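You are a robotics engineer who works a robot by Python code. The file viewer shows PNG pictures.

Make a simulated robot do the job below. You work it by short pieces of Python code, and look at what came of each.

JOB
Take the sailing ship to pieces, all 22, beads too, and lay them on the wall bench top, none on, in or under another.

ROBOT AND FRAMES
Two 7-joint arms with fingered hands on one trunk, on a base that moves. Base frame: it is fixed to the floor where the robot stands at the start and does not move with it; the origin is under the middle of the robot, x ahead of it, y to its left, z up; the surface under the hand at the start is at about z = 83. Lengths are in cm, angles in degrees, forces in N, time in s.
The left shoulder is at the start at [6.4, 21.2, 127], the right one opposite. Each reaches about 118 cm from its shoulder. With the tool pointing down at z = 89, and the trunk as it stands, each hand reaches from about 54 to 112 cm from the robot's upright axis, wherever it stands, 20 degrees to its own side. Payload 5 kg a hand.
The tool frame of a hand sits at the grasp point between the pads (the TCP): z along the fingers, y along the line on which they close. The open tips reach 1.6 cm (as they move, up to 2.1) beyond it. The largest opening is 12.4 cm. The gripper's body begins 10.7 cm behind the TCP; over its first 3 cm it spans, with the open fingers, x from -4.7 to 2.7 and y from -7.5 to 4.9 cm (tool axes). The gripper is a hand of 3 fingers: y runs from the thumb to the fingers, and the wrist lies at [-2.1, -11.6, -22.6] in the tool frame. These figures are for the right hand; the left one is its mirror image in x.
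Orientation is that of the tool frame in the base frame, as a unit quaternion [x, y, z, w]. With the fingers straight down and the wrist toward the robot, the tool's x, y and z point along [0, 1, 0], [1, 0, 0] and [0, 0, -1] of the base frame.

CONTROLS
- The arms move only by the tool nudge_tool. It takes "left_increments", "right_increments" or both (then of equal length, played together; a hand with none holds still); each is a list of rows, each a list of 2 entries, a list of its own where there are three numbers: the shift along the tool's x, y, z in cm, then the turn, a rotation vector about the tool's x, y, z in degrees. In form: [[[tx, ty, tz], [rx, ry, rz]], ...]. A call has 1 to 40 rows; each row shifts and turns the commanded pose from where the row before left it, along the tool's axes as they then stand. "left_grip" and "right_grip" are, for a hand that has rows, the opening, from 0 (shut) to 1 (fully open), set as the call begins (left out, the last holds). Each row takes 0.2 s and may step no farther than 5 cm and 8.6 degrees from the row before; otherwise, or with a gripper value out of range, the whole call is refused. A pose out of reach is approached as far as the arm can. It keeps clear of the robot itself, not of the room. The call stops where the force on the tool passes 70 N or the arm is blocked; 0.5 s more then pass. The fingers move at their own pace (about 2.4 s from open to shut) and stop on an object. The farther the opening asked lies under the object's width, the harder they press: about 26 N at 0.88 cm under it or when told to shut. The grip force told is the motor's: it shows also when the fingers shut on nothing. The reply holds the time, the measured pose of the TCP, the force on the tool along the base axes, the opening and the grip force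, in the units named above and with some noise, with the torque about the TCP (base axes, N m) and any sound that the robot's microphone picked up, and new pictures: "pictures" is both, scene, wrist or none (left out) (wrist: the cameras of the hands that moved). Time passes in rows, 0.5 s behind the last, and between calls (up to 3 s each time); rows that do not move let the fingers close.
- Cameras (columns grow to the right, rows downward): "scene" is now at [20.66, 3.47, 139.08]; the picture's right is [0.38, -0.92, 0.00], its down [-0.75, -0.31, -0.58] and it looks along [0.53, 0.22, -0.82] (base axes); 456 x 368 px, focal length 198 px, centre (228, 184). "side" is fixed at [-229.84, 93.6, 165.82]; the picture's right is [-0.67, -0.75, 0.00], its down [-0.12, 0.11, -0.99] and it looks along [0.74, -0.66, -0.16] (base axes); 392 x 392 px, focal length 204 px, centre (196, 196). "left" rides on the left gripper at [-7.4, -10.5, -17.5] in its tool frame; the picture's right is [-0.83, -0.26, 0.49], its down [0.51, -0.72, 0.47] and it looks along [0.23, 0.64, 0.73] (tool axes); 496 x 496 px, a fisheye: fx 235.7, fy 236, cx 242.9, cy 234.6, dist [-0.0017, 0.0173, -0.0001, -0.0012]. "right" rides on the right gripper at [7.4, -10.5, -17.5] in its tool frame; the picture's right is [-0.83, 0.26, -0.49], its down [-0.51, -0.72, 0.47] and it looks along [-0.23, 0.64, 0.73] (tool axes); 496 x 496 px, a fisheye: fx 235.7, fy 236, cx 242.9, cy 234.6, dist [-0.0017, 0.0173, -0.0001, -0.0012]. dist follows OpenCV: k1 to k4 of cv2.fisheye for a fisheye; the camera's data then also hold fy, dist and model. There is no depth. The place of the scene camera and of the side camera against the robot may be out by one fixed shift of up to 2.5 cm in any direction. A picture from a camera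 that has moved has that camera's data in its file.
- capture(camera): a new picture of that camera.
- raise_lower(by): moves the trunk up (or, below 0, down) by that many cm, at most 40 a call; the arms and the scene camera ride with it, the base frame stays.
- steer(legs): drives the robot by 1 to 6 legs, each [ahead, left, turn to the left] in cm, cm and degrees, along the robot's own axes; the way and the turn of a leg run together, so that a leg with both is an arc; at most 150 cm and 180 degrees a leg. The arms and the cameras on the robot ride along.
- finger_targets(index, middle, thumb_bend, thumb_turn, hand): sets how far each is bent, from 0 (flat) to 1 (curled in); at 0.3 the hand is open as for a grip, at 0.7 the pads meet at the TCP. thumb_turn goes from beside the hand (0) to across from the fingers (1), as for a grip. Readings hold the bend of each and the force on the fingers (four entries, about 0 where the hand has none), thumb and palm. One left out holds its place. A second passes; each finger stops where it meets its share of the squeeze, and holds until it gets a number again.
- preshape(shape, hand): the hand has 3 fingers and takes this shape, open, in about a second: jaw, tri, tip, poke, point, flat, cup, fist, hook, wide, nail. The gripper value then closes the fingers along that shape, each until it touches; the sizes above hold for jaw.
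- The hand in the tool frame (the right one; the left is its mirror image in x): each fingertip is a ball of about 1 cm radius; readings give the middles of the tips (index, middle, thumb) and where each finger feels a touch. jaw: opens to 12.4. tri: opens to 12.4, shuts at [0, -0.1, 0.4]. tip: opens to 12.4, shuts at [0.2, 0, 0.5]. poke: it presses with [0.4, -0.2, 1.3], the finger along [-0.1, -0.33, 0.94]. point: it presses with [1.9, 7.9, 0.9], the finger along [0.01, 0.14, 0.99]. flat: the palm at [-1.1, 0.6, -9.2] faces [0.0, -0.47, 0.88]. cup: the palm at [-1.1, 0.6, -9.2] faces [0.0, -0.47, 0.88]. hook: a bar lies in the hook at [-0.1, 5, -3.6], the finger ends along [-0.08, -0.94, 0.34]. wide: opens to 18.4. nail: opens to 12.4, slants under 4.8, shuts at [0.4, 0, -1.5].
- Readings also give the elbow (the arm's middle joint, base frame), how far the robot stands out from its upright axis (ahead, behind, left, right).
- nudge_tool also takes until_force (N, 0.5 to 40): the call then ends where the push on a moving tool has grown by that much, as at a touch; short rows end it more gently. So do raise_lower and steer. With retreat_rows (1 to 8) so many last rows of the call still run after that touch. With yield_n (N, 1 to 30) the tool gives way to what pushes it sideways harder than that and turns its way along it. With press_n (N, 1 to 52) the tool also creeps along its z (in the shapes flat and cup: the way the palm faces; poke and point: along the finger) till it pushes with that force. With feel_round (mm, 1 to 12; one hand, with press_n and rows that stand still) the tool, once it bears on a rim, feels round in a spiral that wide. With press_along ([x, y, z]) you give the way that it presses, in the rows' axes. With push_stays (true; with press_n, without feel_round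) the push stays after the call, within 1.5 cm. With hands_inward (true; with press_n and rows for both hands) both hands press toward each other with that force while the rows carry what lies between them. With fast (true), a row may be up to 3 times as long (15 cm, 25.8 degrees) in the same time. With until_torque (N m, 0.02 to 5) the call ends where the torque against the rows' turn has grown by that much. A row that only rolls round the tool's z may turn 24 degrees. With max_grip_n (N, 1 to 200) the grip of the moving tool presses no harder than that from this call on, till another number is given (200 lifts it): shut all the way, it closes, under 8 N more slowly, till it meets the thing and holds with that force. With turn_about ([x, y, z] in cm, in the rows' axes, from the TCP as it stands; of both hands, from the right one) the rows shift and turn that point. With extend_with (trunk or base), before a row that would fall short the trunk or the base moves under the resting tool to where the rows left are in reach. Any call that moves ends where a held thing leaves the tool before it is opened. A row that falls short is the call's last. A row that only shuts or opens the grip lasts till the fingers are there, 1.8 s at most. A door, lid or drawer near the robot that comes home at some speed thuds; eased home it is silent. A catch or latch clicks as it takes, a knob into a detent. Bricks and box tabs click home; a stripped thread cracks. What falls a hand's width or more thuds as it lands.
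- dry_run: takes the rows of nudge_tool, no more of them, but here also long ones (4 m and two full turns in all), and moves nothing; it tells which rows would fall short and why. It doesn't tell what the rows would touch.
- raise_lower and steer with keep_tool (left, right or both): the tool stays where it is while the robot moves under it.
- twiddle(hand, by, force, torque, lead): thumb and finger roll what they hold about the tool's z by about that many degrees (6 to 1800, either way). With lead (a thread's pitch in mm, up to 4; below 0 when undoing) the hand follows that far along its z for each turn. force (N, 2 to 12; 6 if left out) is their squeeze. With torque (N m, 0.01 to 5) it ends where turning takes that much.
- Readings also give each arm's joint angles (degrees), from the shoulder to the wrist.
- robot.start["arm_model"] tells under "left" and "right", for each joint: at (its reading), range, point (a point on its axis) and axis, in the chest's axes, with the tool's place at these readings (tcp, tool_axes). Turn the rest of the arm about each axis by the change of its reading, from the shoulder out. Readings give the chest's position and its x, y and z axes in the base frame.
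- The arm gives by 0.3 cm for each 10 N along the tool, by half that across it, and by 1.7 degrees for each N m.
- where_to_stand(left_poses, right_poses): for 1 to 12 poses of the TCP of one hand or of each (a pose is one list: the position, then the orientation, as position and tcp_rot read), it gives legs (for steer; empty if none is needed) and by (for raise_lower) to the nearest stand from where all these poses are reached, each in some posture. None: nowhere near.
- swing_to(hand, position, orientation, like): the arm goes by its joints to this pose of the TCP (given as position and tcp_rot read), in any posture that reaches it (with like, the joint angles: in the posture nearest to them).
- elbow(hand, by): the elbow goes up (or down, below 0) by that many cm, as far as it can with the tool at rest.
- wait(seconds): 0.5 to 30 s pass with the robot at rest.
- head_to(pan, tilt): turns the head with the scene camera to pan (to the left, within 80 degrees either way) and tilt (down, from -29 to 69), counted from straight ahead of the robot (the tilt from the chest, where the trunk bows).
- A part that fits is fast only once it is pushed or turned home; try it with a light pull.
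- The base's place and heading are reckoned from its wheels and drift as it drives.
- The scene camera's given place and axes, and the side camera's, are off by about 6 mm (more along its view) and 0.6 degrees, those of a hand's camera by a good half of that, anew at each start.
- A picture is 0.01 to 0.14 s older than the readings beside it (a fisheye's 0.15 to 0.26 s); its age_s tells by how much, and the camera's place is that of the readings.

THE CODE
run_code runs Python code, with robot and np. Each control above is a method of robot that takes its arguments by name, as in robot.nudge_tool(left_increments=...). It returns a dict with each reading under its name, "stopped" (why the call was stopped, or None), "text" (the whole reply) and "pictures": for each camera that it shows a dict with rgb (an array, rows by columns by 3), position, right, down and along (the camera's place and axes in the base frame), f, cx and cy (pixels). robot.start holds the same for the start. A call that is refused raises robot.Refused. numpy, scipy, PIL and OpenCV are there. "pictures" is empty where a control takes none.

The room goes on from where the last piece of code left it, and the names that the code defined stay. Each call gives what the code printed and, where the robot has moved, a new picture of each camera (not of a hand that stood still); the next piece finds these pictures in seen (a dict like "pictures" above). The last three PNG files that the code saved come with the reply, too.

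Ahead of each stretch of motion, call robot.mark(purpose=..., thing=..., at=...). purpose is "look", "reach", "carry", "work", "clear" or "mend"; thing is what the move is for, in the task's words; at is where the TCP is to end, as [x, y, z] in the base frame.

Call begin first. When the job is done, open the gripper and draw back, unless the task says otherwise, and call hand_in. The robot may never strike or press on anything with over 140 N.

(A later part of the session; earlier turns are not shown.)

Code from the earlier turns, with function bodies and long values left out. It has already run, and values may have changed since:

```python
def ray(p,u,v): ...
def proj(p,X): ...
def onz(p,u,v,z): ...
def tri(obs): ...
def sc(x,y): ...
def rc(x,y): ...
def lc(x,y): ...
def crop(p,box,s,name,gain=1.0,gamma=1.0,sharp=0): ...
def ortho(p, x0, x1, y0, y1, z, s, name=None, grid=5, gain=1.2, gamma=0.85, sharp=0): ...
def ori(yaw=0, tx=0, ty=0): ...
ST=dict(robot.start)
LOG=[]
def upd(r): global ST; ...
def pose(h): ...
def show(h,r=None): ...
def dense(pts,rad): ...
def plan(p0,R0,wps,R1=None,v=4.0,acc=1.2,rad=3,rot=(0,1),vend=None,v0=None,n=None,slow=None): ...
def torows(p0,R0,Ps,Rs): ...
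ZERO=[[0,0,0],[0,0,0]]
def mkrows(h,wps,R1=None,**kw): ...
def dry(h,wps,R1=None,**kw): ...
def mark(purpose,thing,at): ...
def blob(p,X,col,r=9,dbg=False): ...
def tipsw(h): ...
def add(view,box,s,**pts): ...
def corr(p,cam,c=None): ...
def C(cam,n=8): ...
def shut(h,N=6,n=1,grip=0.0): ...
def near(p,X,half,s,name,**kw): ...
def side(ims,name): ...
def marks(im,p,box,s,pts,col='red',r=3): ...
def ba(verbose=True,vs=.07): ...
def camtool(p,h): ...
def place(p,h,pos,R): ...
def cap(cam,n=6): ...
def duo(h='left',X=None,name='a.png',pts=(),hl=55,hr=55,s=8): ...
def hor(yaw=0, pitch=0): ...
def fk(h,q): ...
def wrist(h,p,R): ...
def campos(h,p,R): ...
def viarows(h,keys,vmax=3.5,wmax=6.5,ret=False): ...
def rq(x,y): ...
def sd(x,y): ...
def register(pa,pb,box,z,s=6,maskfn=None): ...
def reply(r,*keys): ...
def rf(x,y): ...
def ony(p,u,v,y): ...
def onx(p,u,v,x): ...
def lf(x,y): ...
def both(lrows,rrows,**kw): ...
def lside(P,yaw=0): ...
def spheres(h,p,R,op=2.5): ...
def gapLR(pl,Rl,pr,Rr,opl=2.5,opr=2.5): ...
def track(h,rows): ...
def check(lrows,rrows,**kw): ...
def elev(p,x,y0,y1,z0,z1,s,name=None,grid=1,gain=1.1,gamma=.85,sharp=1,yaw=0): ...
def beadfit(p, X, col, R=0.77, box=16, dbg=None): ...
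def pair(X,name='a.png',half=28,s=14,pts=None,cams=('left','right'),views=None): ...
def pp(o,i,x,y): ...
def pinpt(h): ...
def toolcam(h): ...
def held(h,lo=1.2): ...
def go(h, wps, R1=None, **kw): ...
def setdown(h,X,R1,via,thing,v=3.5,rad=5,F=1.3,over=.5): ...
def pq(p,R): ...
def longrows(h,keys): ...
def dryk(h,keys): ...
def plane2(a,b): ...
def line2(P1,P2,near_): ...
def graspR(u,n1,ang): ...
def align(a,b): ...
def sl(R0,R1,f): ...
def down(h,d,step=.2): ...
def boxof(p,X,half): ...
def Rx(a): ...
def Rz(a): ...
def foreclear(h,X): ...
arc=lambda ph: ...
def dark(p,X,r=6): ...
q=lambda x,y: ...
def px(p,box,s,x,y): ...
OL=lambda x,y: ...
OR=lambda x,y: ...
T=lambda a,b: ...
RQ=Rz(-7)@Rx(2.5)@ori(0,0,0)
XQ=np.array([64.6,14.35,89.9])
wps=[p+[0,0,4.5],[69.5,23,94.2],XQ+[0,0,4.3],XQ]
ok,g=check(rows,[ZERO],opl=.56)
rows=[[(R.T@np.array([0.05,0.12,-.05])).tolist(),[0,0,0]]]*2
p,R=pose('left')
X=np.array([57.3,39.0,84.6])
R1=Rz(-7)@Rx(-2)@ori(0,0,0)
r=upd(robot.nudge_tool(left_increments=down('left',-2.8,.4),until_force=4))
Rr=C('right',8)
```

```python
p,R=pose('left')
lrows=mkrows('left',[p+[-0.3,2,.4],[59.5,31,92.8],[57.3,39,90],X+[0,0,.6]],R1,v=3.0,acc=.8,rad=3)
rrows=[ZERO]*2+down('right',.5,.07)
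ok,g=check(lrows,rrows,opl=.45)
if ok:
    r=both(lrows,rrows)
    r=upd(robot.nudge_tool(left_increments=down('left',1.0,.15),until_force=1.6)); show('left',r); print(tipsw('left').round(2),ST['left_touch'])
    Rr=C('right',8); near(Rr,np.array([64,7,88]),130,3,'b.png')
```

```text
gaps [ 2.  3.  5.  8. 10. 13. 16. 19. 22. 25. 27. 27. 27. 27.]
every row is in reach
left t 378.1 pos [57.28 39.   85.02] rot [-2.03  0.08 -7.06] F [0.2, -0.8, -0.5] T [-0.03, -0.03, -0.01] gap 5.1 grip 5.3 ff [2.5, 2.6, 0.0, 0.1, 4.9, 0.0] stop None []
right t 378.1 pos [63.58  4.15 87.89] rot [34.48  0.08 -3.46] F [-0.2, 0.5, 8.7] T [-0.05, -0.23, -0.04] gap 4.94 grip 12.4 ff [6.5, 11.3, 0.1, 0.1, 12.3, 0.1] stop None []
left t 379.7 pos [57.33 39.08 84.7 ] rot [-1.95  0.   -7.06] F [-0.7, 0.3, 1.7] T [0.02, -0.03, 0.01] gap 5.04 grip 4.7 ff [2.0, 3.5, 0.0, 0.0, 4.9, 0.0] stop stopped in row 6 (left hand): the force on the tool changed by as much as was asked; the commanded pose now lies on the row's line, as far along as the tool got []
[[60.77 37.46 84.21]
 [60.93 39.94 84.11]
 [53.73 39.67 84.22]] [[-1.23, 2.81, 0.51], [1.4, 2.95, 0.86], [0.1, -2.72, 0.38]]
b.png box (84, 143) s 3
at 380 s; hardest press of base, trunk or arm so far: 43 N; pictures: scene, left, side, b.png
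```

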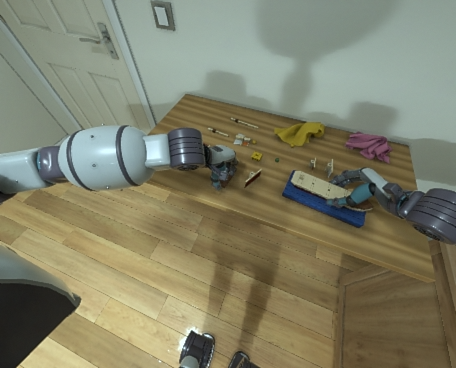

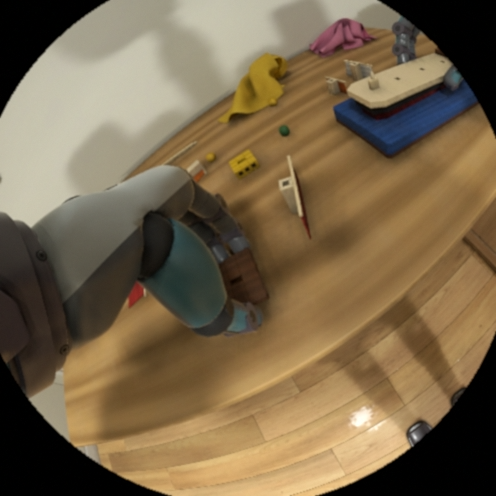

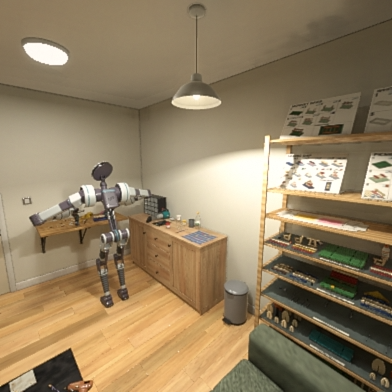

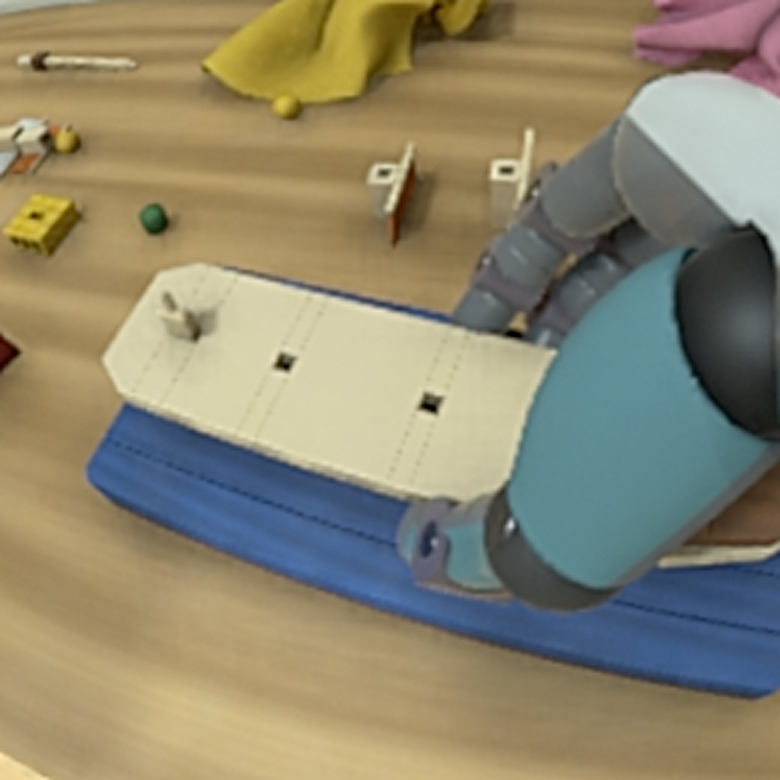

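```python
pl,Rl=pose('left'); pr,Rr_=pose('right')
RB=Rz(-6)@ori(0,0,0)
XB=np.array([62.85,-2.2,94.0])
rrows,Ps,Rs=viarows('right',[(pr+[0,-.3,2.0],sl(Rr_,RB,.05)),(np.array([63.2,1.2,93.0]),sl(Rr_,RB,.5)),(XB,RB)],vmax=2.0,wmax=5.5,ret=True)
XL=np.array([63.5,23.0,95.0]); RL=Rz(-6)@ori(0,0,0)
lrows=mkrows('left',[pl+[0,0,6],[59,33,94.5],XL],RL,v=2.8,acc=.7,rad=3)
ok,g=check(lrows,rrows,opl=.55,opr=.6); print(len(lrows),len(rrows),g)
print(robot.dry_run(right_increments=rrows)['text'])
```

```text
gaps [28. 27. 27. 25. 22. 19. 15. 12.  8.  6.  5.  5.]
every row is in reach
12 11 4.566815990336343
every row is in reach
right fingertips at the last pose, as now bent (base frame): [[66.7, -1.7, 93.4], [65.9, -4.0, 93.4], [59.4, -1.8, 93.6]]
at 380 s; hardest press of base, trunk or arm so far: 43 N; pictures: scene, side
```

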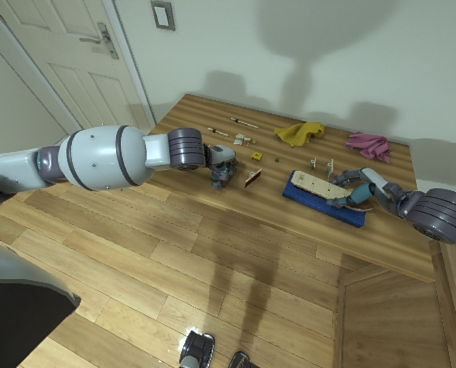

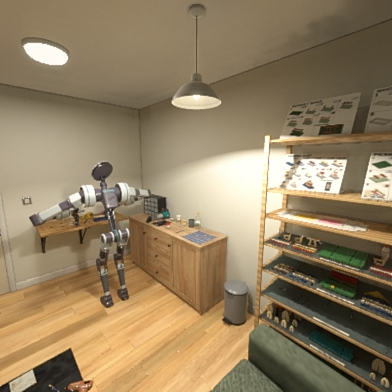

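```python
mark('clear','quarterdeck',XL)
r=both([ZERO]*2,down('right',-.36,.18),left_grip=0.53)
pl,Rl=pose('left'); pr,Rr_=pose('right')
rrows=viarows('right',[(pr+[0,-.3,2.0],sl(Rr_,RB,.05)),(np.array([63.2,1.2,93.0]),sl(Rr_,RB,.5)),(XB,RB)],vmax=2.0,wmax=5.5)
lrows=mkrows('left',[pl+[0,0,6],[59,33,94.5],XL],RL,v=2.6,acc=.7,rad=3)
mark('reach','bow green bead',XB)
r=both(lrows,[ZERO]*3+rrows,right_grip=0.6)
r=upd(robot.preshape(shape='tri',hand='right')); show('right',r)
O=pair([62.85,-2.2,89.6],'a.png',half=42,s=10)
L=C('left',8); near(L,np.array([64,7,88]),110,4,'b.png')
```

```text
left t 380.5 pos [57.53 39.1  84.64] rot [-1.95  0.   -7.06] F [-0.4, -0.2, 1.2] T [0.01, -0.02, -0.02] gap 5.56 grip 0.1 ff [0.0, 1.0, 0.0, 0.0, 0.1, 0.1] stop None []
right t 380.5 pos [63.56  4.28 88.15] rot [34.48  0.08 -3.46] F [-0.8, -0.4, -3.8] T [0.02, -0.04, -0.07] gap 4.86 grip 12.2 ff [6.7, 3.8, 0.0, 0.1, 11.2, 0.0] stop None []
left t 383.9 pos [63.55 23.06 95.08] rot [-0.16  0.16 -5.84] F [0.2, 1.0, 0.9] T [-0.02, 0.02, -0.01] gap 6.61 grip 0.0 ff [0.0, 0.1, 0.0, 0.1, 0.1, 0.0] stop None []
right t 383.9 pos [62.88 -2.17 94.23] rot [ 0.08  0.24 -6.  ] F [0.0, 0.1, 0.5] T [-0.01, 0.01, -0.01] gap 7.52 grip 0.1 ff [0.1, 0.1, 0.1, 0.0, 0.0, 0.1] stop None []
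right t 384.8 pos [62.9  -2.18 94.21] rot [ 0.    0.32 -6.  ] F [0.2, 0.2, -0.4] T [-0.03, 0.04, 0.0] gap 12.18 grip 0.1 ff [0.0, 0.1, 0.1, 0.0, 0.0, 0.0] stop None []
left mark at 428 431
right mark at 1272 428
b.png box (266, 106) s 4
at 385 s; hardest press of base, trunk or arm so far: 43 N; pictures: scene, right, left, side, a.png, b.png
```

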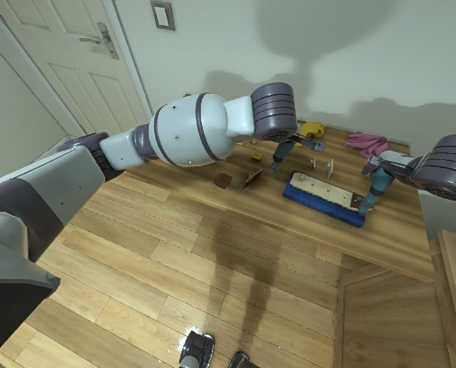

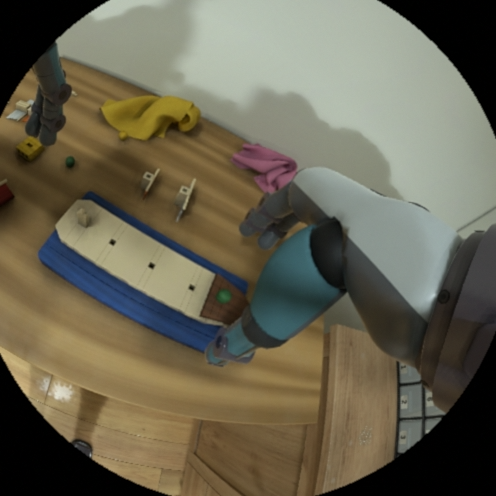

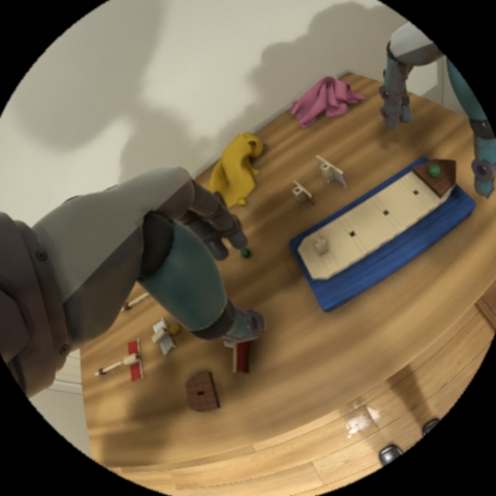

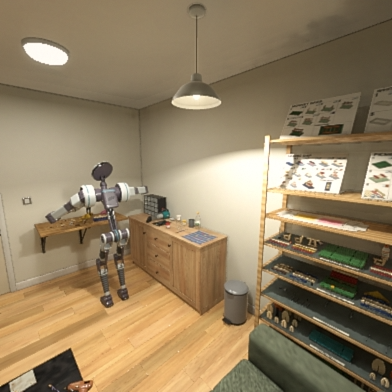

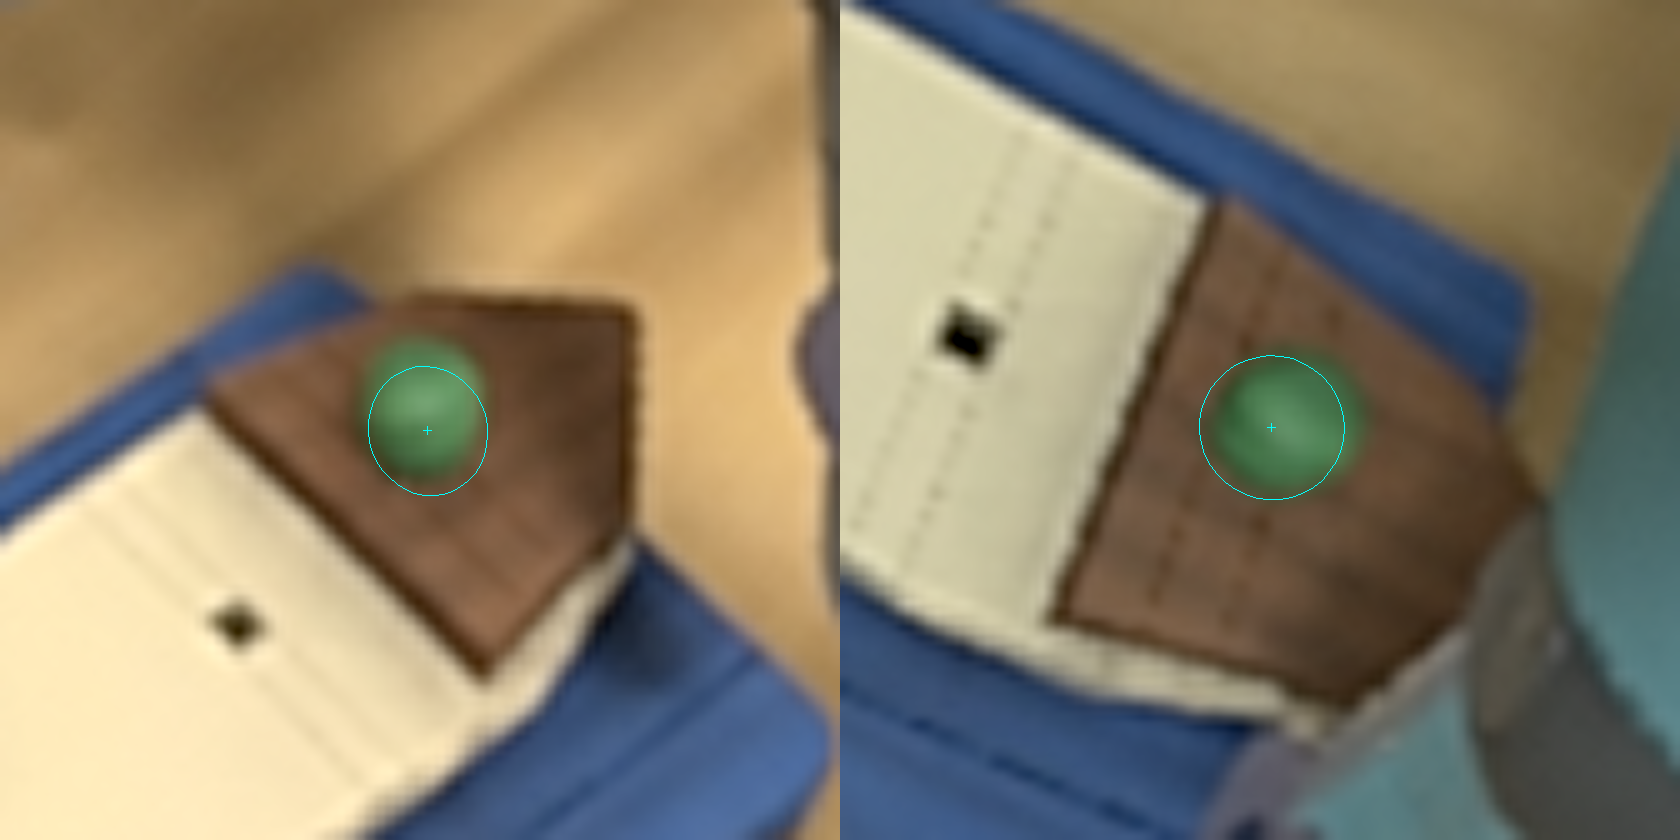

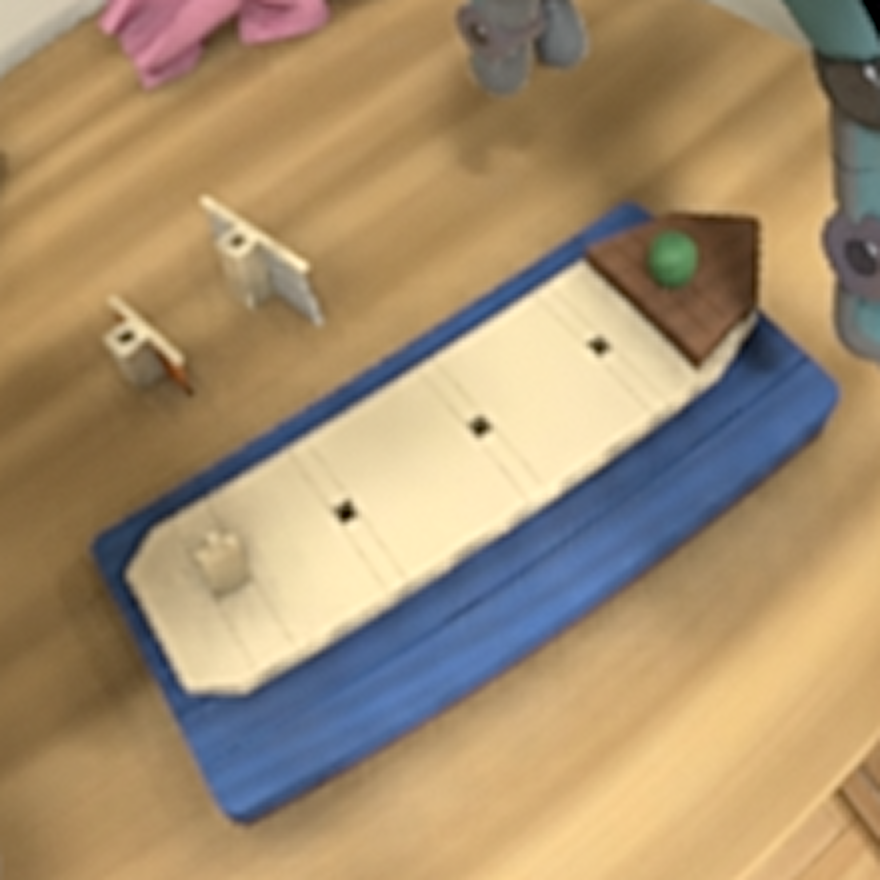

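```python
T=lambda a,b:[x.round(2) for x in tri([pp(O,0,*a),pp(O,1,*b)])]
print('bead',T((424,404),(1290,418)))
print('hole',T((237,622),(965,336)))
print('far-aft',T((205,380),(1225,195)))
print('near-aft',T((487,665),(1060,610)))
print('near-mid',T((630,515),(1338,695)))
print('far-mid',T((415,293),(1500,425)))
print('tip',onz(*pp(O,0,635,305),88.6).round(2))
L=C('left',10);Rr=C('right',10);S=C('scene',10)
for X in ([63.2,.9,87.8],[63.7,5.8,87.8],[64.2,10.7,87.8]): print([x.round(2) for x in tri([dark(L,X,4),dark(Rr,X,4)])])
near(S,np.array([63,-2.2,89.6]),20,20,'c.png')
u,v=proj(S,np.array([63,-2.2,89.6]));print(u,v)
```

```text
bead [array([62.96, -2.26, 89.89]), array([0.05, 0.05])]
hole [array([63.17,  0.95, 88.18]), array([0.09, 0.09])]
far-aft [array([65.71, -1.28, 88.82]), array([0.08, 0.08])]
near-aft [array([60.53, -0.82, 88.43]), array([0.05, 0.05])]
near-mid [array([60.65, -4.1 , 88.48]), array([0.04, 0.04])]
far-mid [array([65.26, -5.97, 87.34]), array([0.3, 0.3])]
tip [62.66 -7.09 88.6 ]
[array([63.2 ,  0.88, 88.02]), array([0.08, 0.08])]
[array([63.65,  5.81, 88.04]), array([0.09, 0.09])]
[array([64.11, 10.72, 88.06]), array([0.1, 0.1])]
c.png box (337, 177) s 20
357.5026408764139 197.3737663927032
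at 385 s; hardest press of base, trunk or arm so far: 43 N; pictures: c.png
```

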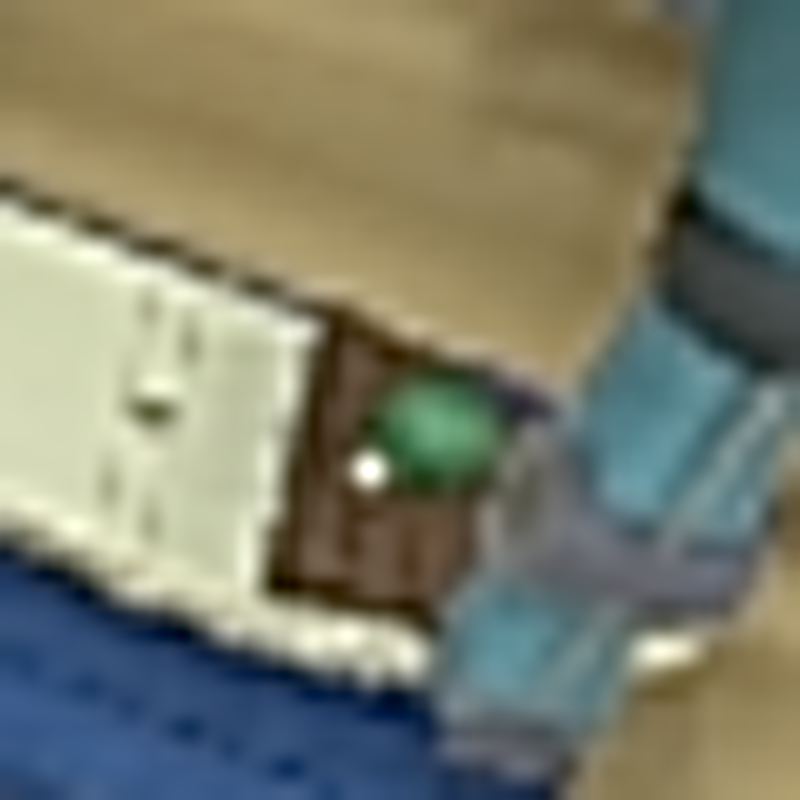

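```python
BE=np.array([62.98,-2.25,89.8]); X=BE+[0,0,.68]
p,R=pose('right')
rows=torows(p,R,[p+(X-p)*f for f in np.array([.03,.08,.15,.25,.37,.5,.63,.75,.86,.95,1])],[sl(R,RB,f) for f in np.linspace(0,1,12)[1:]])
ok,g=check([ZERO],rows,opl=.55,opr=.3)
mark('reach','bow green bead',X)
r=upd(robot.nudge_tool(right_increments=rows+[ZERO]*2,right_grip=0.22,until_force=2.5)); show('right',r); print(tipsw('right').round(2))
O=pair(BE,'a.png',half=30,s=14,pts=[BE]+list(tipsw('right')))
```

```text
gaps [5. 5. 5. 5. 5. 5. 5. 5. 5. 6. 6.]
every row is in reach
right t 387.5 pos [62.96 -2.39 90.39] rot [ 0.24 -0.08 -6.16] F [0.2, 0.3, -0.2] T [0.02, 0.06, -0.02] gap 2.72 grip 0.1 ff [0.1, 0.0, 0.1, 0.0, 0.0, 0.1] stop None []
[[65.41 -1.47 89.86]
 [65.12 -3.85 89.88]
 [60.49 -2.15 89.97]]
left mark at 434 432
left mark at 176 322
left mark at 354 209
left mark at 650 593
right mark at 1280 430
right mark at 1250 73
right mark at 1533 239
right mark at 1207 768
at 388 s; hardest press of base, trunk or arm so far: 43 N; pictures: scene, right, side, a.png
```

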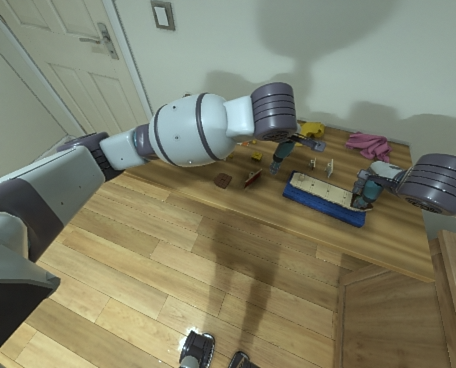

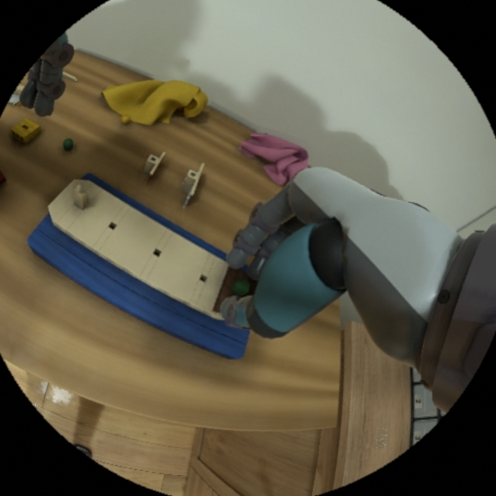

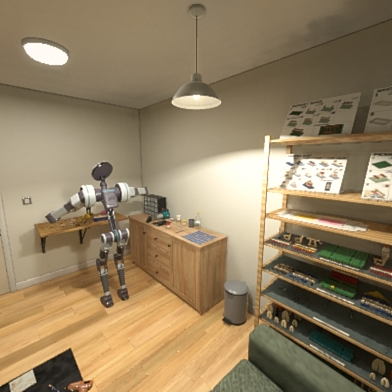

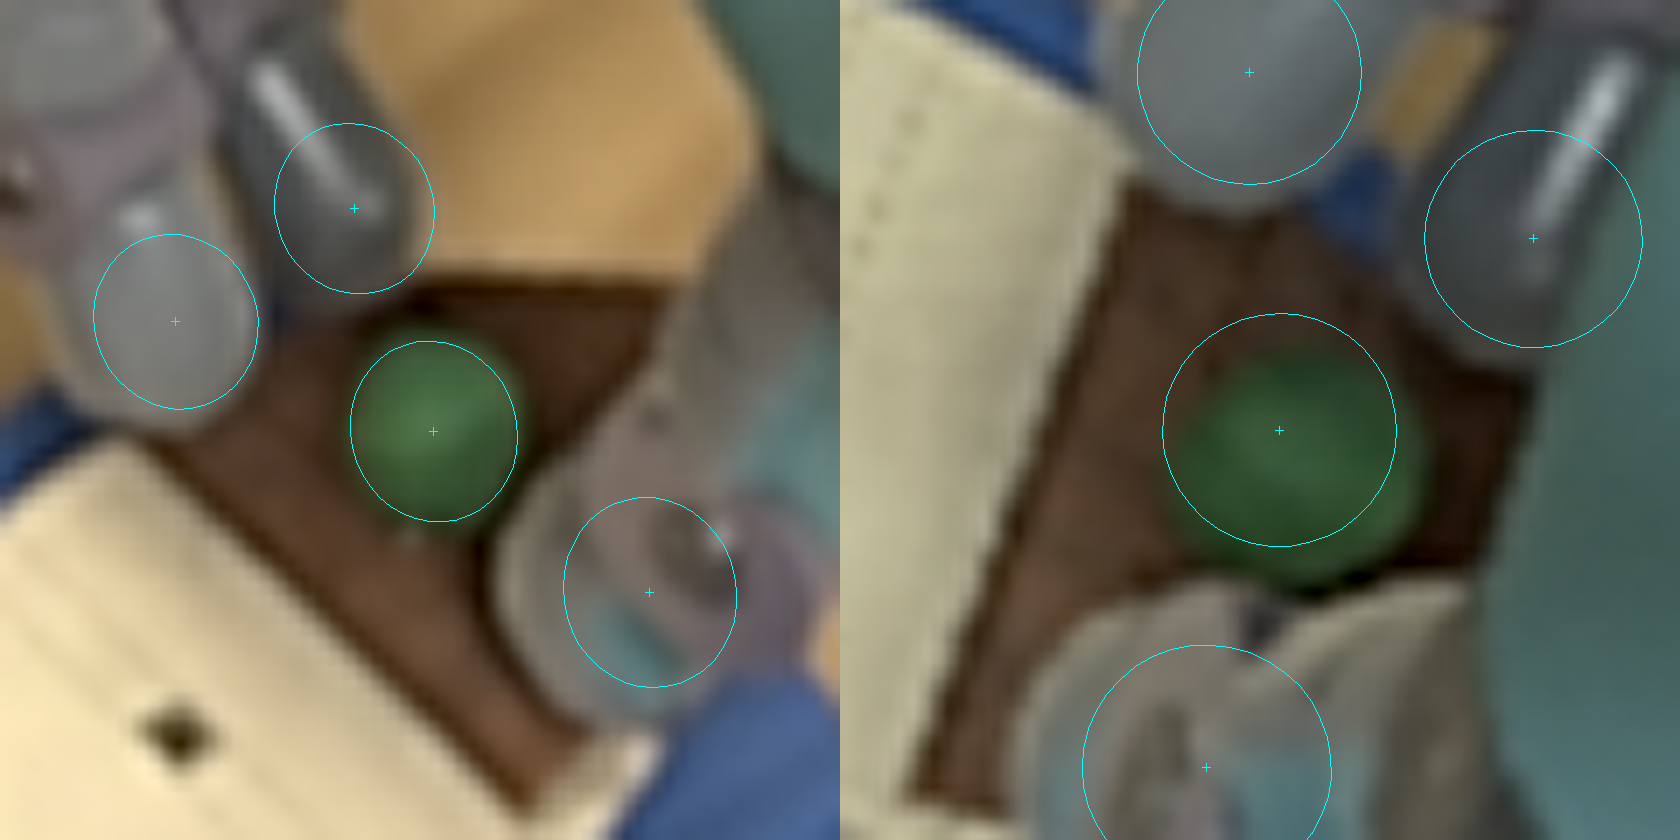

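```python
print(tri([pp(O,0,438,432),pp(O,1,1297,468)]))
mark('work','bow green bead',pose('right')[0])
r=shut('right',4.5,n=2); print(ST['right_fingertips'],ST['right_touch'])
```

```text
(array([63.13, -2.71, 89.25]), array([0.07, 0.07]))
right t 389.2 pos [62.94 -2.39 90.43] rot [ 0.24 -0.08 -6.16] F [-0.3, 0.5, 1.1] T [0.01, 0.04, 0.0] gap 0.29 grip 3.0 ff [0.8, 2.5, 0.1, 0.0, 3.7, 0.0] stop None []
  tips [[63.81, -1.13, 89.93], [64.02, -3.71, 89.9], [61.45, -2.21, 90.03]]
[[1.34, 0.73, 0.51], [-1.2, 1.21, 0.53], [0.02, -1.5, 0.4]] [[0.42, 0.44, 0.58], [-0.65, 0.67, 0.7], [-0.24, -0.67, 0.59]]
at 389 s; hardest press of base, trunk or arm so far: 43 N; pictures: scene, right, side
```

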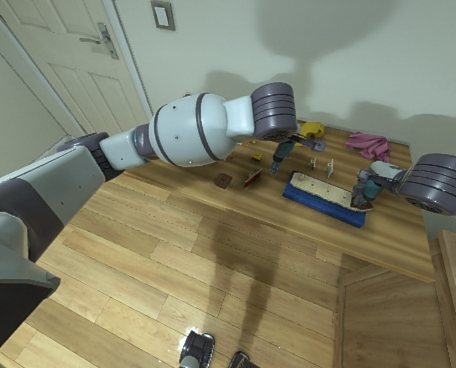

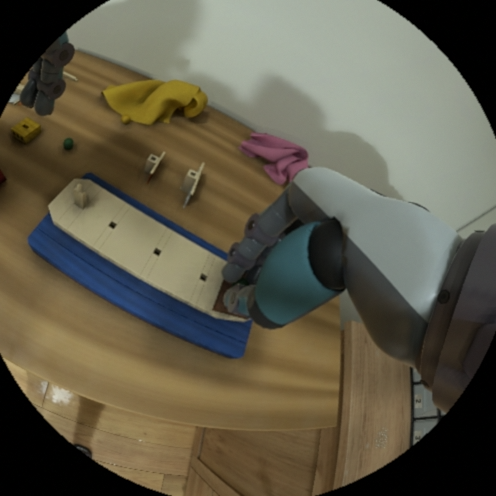

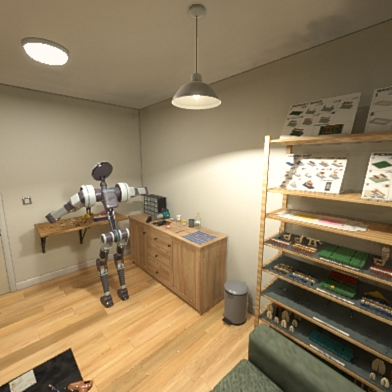

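```python
mark('carry','bow green bead',[71,-14,84.7])
r=upd(robot.nudge_tool(right_increments=down('right',-1.3,.2)+[ZERO])); show('right',r); print(ST['right_fingertips'],ST['right_touch'])
O=pair(BE+[0,0,.6],'a.png',half=30,s=14,pts=[BE+[0,0,1.15]])
```

```text
right t 391.2 pos [63.09 -2.14 91.67] rot [ 0.32 -0.16 -6.16] F [1.5, -0.9, 1.9] T [0.0, 0.0, 0.0] gap 0.02 grip 2.9 ff [0.0, 2.9, 0.1, 0.0, 0.0, 0.0] stop stopped in row 8 (right hand): the held thing left the tool; the commanded pose is now the measured one []
[[1.29, 0.64, 0.51], [-1.2, 0.73, 0.53], [-0.02, -0.89, 0.36]] [None, [-0.62, 0.2, 1.45], None]
left mark at 447 381
right mark at 1313 411
at 392 s; hardest press of base, trunk or arm so far: 43 N; pictures: scene, right, side, a.png
```

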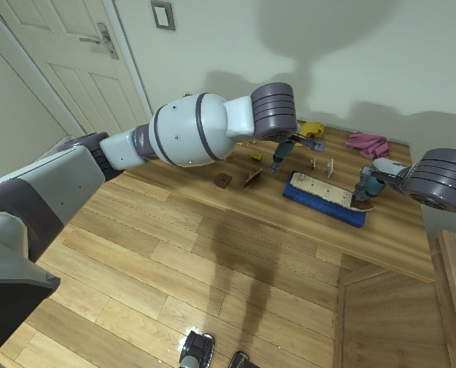

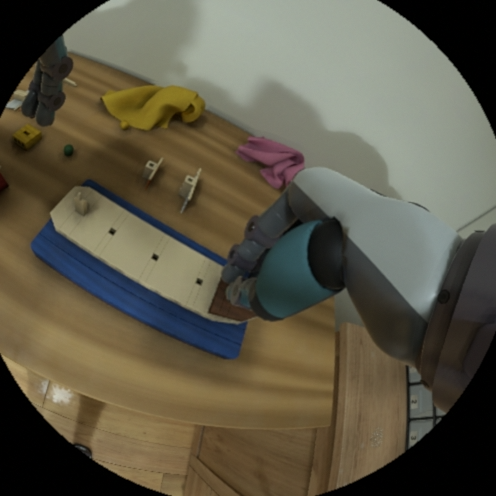

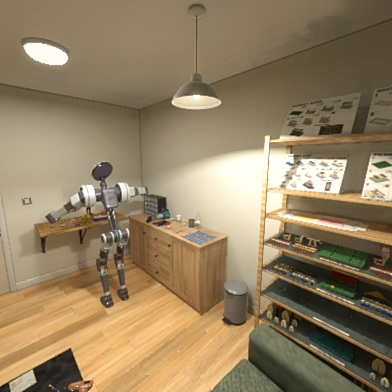

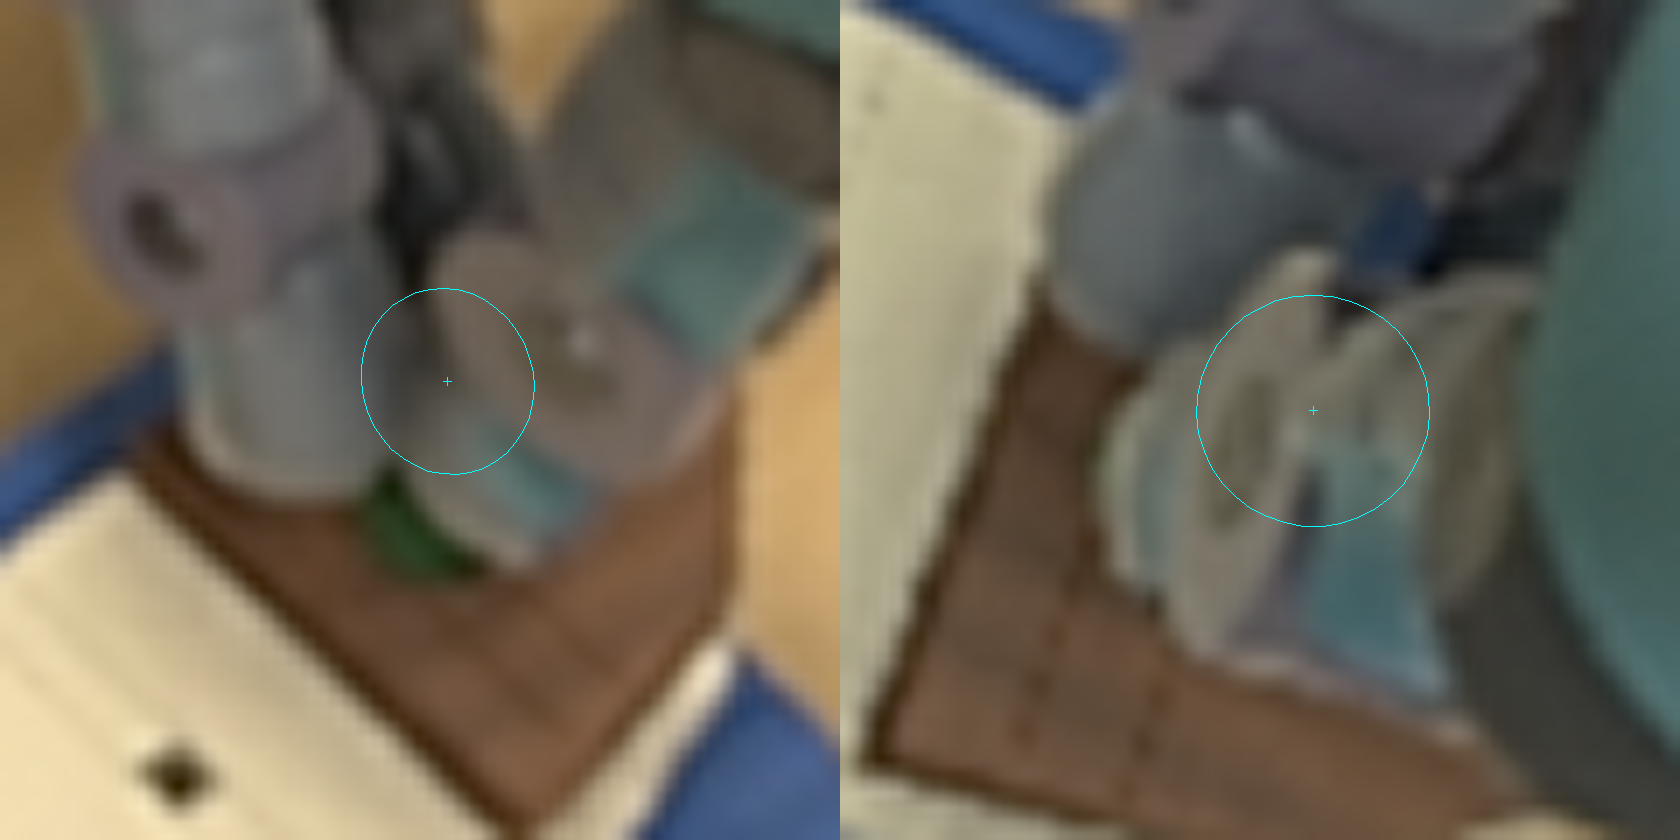

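```python
for i,l in enumerate(LOG):
    s=[x for x in l['text'].split('\n') if 'heard' in x.lower() or 'sound' in x.lower()]
    if s: print(i,l['time_s'],s)
for i in list(range(31,37))+list(range(83,96))+[118,119]:
    l=LOG[i]; print(i,l['time_s'],l['right_position'],l['right_ft_force'],l['right_finger_gap'],l['right_grasp_force'],l['right_finger forces'],l['stopped'])
print(LOG[-1]['text'])
```

```text
109 246.7 ['heard: pop']
124 286.6 ['heard: pop']
140 327.2 ['heard: pop, pop']
31 62.3 [62.35, 6.41, 100.42] [-0.3, 0.2, 2.3] 2.5 0.1 [0.0, 0.0, 0.1, 0.0, 2.0, 0.0] None
32 64.3 [62.59, 6.57, 100.33] [-0.6, -0.1, 0.2] 0.03 4.8 [1.3, 1.8, 0.1, 0.0, 2.4, 0.0] None
33 66.2 [62.31, 6.44, 101.5] [0.3, -0.5, -0.6] 0.03 4.0 [0.3, 0.3, 0.0, 0.1, 0.3, 0.0] None
34 69.5 [62.13, 6.31, 100.17] [-0.6, 0.2, -0.6] 1.99 0.0 [0.1, 0.1, 0.1, 0.0, 0.1, 0.1] None
35 71.8 [62.16, 6.37, 100.22] [-2.2, 2.0, 1.8] 0.01 12.7 [0.5, 0.0, 0.0, 0.1, 3.4, 0.1] None
36 82.3 [62.47, 5.44, 103.49] [0.3, -0.4, 0.2] 2.45 0.1 [0.0, 0.0, 0.0, 0.0, 0.0, 0.1] None
83 189.6 [63.91, 11.69, 91.63] [0.2, 0.9, 0.1] 2.53 3.6 [0.2, 0.0, 0.0, 0.1, 0.2, 0.0] None
84 190.7 [63.92, 11.67, 91.66] [0.1, 0.9, 0.5] 1.48 3.9 [0.5, 0.1, 0.0, 0.0, 0.5, 0.0] None
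85 191.6 [63.91, 11.69, 91.67] [0.8, -0.1, 0.2] 1.1 4.5 [1.1, 0.0, 0.0, 0.0, 0.8, 0.1] None
86 195.0 [64.02, 11.73, 96.17] [1.3, 1.1, 0.1] 0.08 4.4 [0.8, 0.0, 0.0, 0.1, 0.7, 0.0] None
87 198.1 [64.22, 11.49, 91.7] [-0.1, -0.5, -0.4] 1.92 0.1 [0.3, 0.0, 0.1, 0.0, 0.4, 0.0] None
88 199.2 [64.06, 11.66, 91.72] [-0.6, -0.2, -0.6] 2.03 3.0 [0.1, 0.0, 0.0, 0.0, 0.2, 0.0] None
89 200.6 [64.08, 11.64, 91.71] [0.3, -0.5, -0.6] 0.92 9.2 [5.9, 0.1, 0.1, 0.0, 5.5, 0.0] None
90 203.5 [63.95, 11.51, 95.68] [0.3, 0.2, 0.1] 0.26 3.9 [0.6, 0.0, 0.0, 0.1, 0.5, 0.0] None
91 206.5 [63.91, 10.85, 98.52] [-0.5, 0.7, 0.1] 2.15 0.0 [0.0, 0.0, 0.0, 0.0, 0.1, 0.1] None
92 208.6 [64.06, 10.87, 94.71] [-0.6, 0.2, -0.1] 2.15 0.1 [0.1, 0.0, 0.0, 0.0, 0.0, 0.0] None
93 209.8 [64.07, 10.87, 94.75] [-0.2, 0.0, 0.4] 0.57 8.5 [7.0, 0.0, 0.0, 0.0, 6.7, 0.0] None
94 211.6 [64.03, 10.92, 95.63] [-0.2, 0.1, -1.1] 0.41 7.4 [6.3, 0.0, 0.0, 0.0, 5.9, 0.0] None
95 213.8 [63.99, 10.85, 98.78] [-0.7, 0.4, 0.2] 0.34 6.5 [4.5, 0.0, 0.1, 0.0, 4.6, 0.0] None
118 268.2 [62.99, 1.04, 96.29] [-0.3, 0.4, 0.2] 0.94 7.5 [2.5, 0.1, 0.1, 0.1, 2.4, 0.1] None
119 271.0 [63.23, 1.02, 100.24] [0.0, 0.2, 0.2] 0.67 7.0 [4.3, 0.1, 0.0, 0.0, 4.1, 0.0] None
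time_s: 391.2
left_position: [63.56, 23.04, 95.09]
left_tcp_rot: [0.743, 0.669, -0.002, 0.0]
left_ft_force: [0.0, -0.3, 0.1]
left_wrist_torque: [0.01, -0.01, 0.02]
left_finger_gap: 6.61
left_grasp_force: 0.1
left_shape: tri
left_bend: [0.48, 0.49, 0.49, 1.0]
left_finger forces: [0.0, 0.1, 0.1, 0.0, 0.0, 0.0]
left_fingertips: [[-1.23, 4.32, 0.51], [1.3, 4.26, 0.45], [0.02, -4.43, 0.41]]
left_joint angles: [73.1, 36.7, -57.5, 125.1, 31.7, -94.9, 60.7]
left_elbow: [37.97, 65.98, 102.89]
right_position: [63.09, -2.14, 91.67]
right_tcp_rot: [0.744, 0.668, 0.003, -0.001]
right_ft_force: [1.5, -0.9, 1.9]
right_wrist_torque: [0.0, 0.0, 0.0]
right_finger_gap: 0.02
right_grasp_force: 2.9
right_shape: tri
right_bend: [0.7, 0.7, 0.7, 1.0]
right_finger forces: [0.0, 2.9, 0.1, 0.0, 0.0, 0.0]
right_fingertips: [[1.29, 0.64, 0.51], [-1.2, 0.73, 0.53], [-0.02, -0.89, 0.36]]
right_touch: [-, [-0.62, 0.2, 1.45], -]
right_joint angles: [103.5, 60.2, -97.3, 127.8, -141.8, 73.3, -96.0]
right_elbow: [32.44, -42.6, 122.45]
right joints allow a turn about the tool's z of: [290.0, -50.0]
trunk travel left (down, up): [-46.7, 9.6]
robot x, y, heading: [-0.12, 18.63, -0.0]
stands out: [72.3, 26.0, 56.4, 68.8]
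chest position: [4.28, 18.46, 128.48]
chest axes: [[0.9147, -0.0018, -0.4042], [0.002, 1.0, 0.0001], [0.4042, -0.0009, 0.9147]]
head pan, tilt: [22.6, 54.6]
hardest press of base, trunk or arm so far: 43 N
stopped in row 8 (right hand): the held thing left the tool; the commanded pose is now the measured one
at 392 s; hardest press of base, trunk or arm so far: 43 N; pictures: none, as the robot has not moved
```

```python
mark('mend','bow green bead',[63.1,-2.6,93.4])
p,R=pose('right')
r=upd(robot.nudge_tool(right_increments=torows(p,R,[p+np.array([0,-.45,1.7])*f for f in (.2,.55,.85,1)],[R]*4),right_grip=0.3)); show('right',r)
r=upd(robot.preshape(shape='nail',hand='right')); show('right',r); print(ST['right_fingertips'])
O=pair(BE,'a.png',half=30,s=14,cams=('left','right'))
S=C('scene',12); near(S,np.array([63,-2.2,89.6]),20,20,'c.png')
```

```text
right t 393.1 pos [63.1  -2.67 93.2 ] rot [ 0.24 -0.08 -6.16] F [-0.3, 0.5, 0.1] T [-0.01, 0.02, 0.02] gap 3.53 grip 0.1 ff [0.0, 0.0, 0.0, 0.1, 0.0, 0.0] stop None []
right t 394.0 pos [63.09 -2.67 93.2 ] rot [ 0.24 -0.08 -6.16] F [0.0, -0.2, 0.3] T [-0.03, 0.0, 0.0] gap 11.86 grip 0.2 ff [0.1, 0.0, 0.0, 0.0, 0.0, 0.0] stop None []
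[[0.03, 7.11, 0.32], [-1.31, -0.43, -5.21], [-0.01, -7.04, 0.36]]
left mark at 440 436
right mark at 1279 436
c.png box (337, 177) s 20
at 394 s; hardest press of base, trunk or arm so far: 43 N; pictures: scene, right, side, a.png, c.png
```

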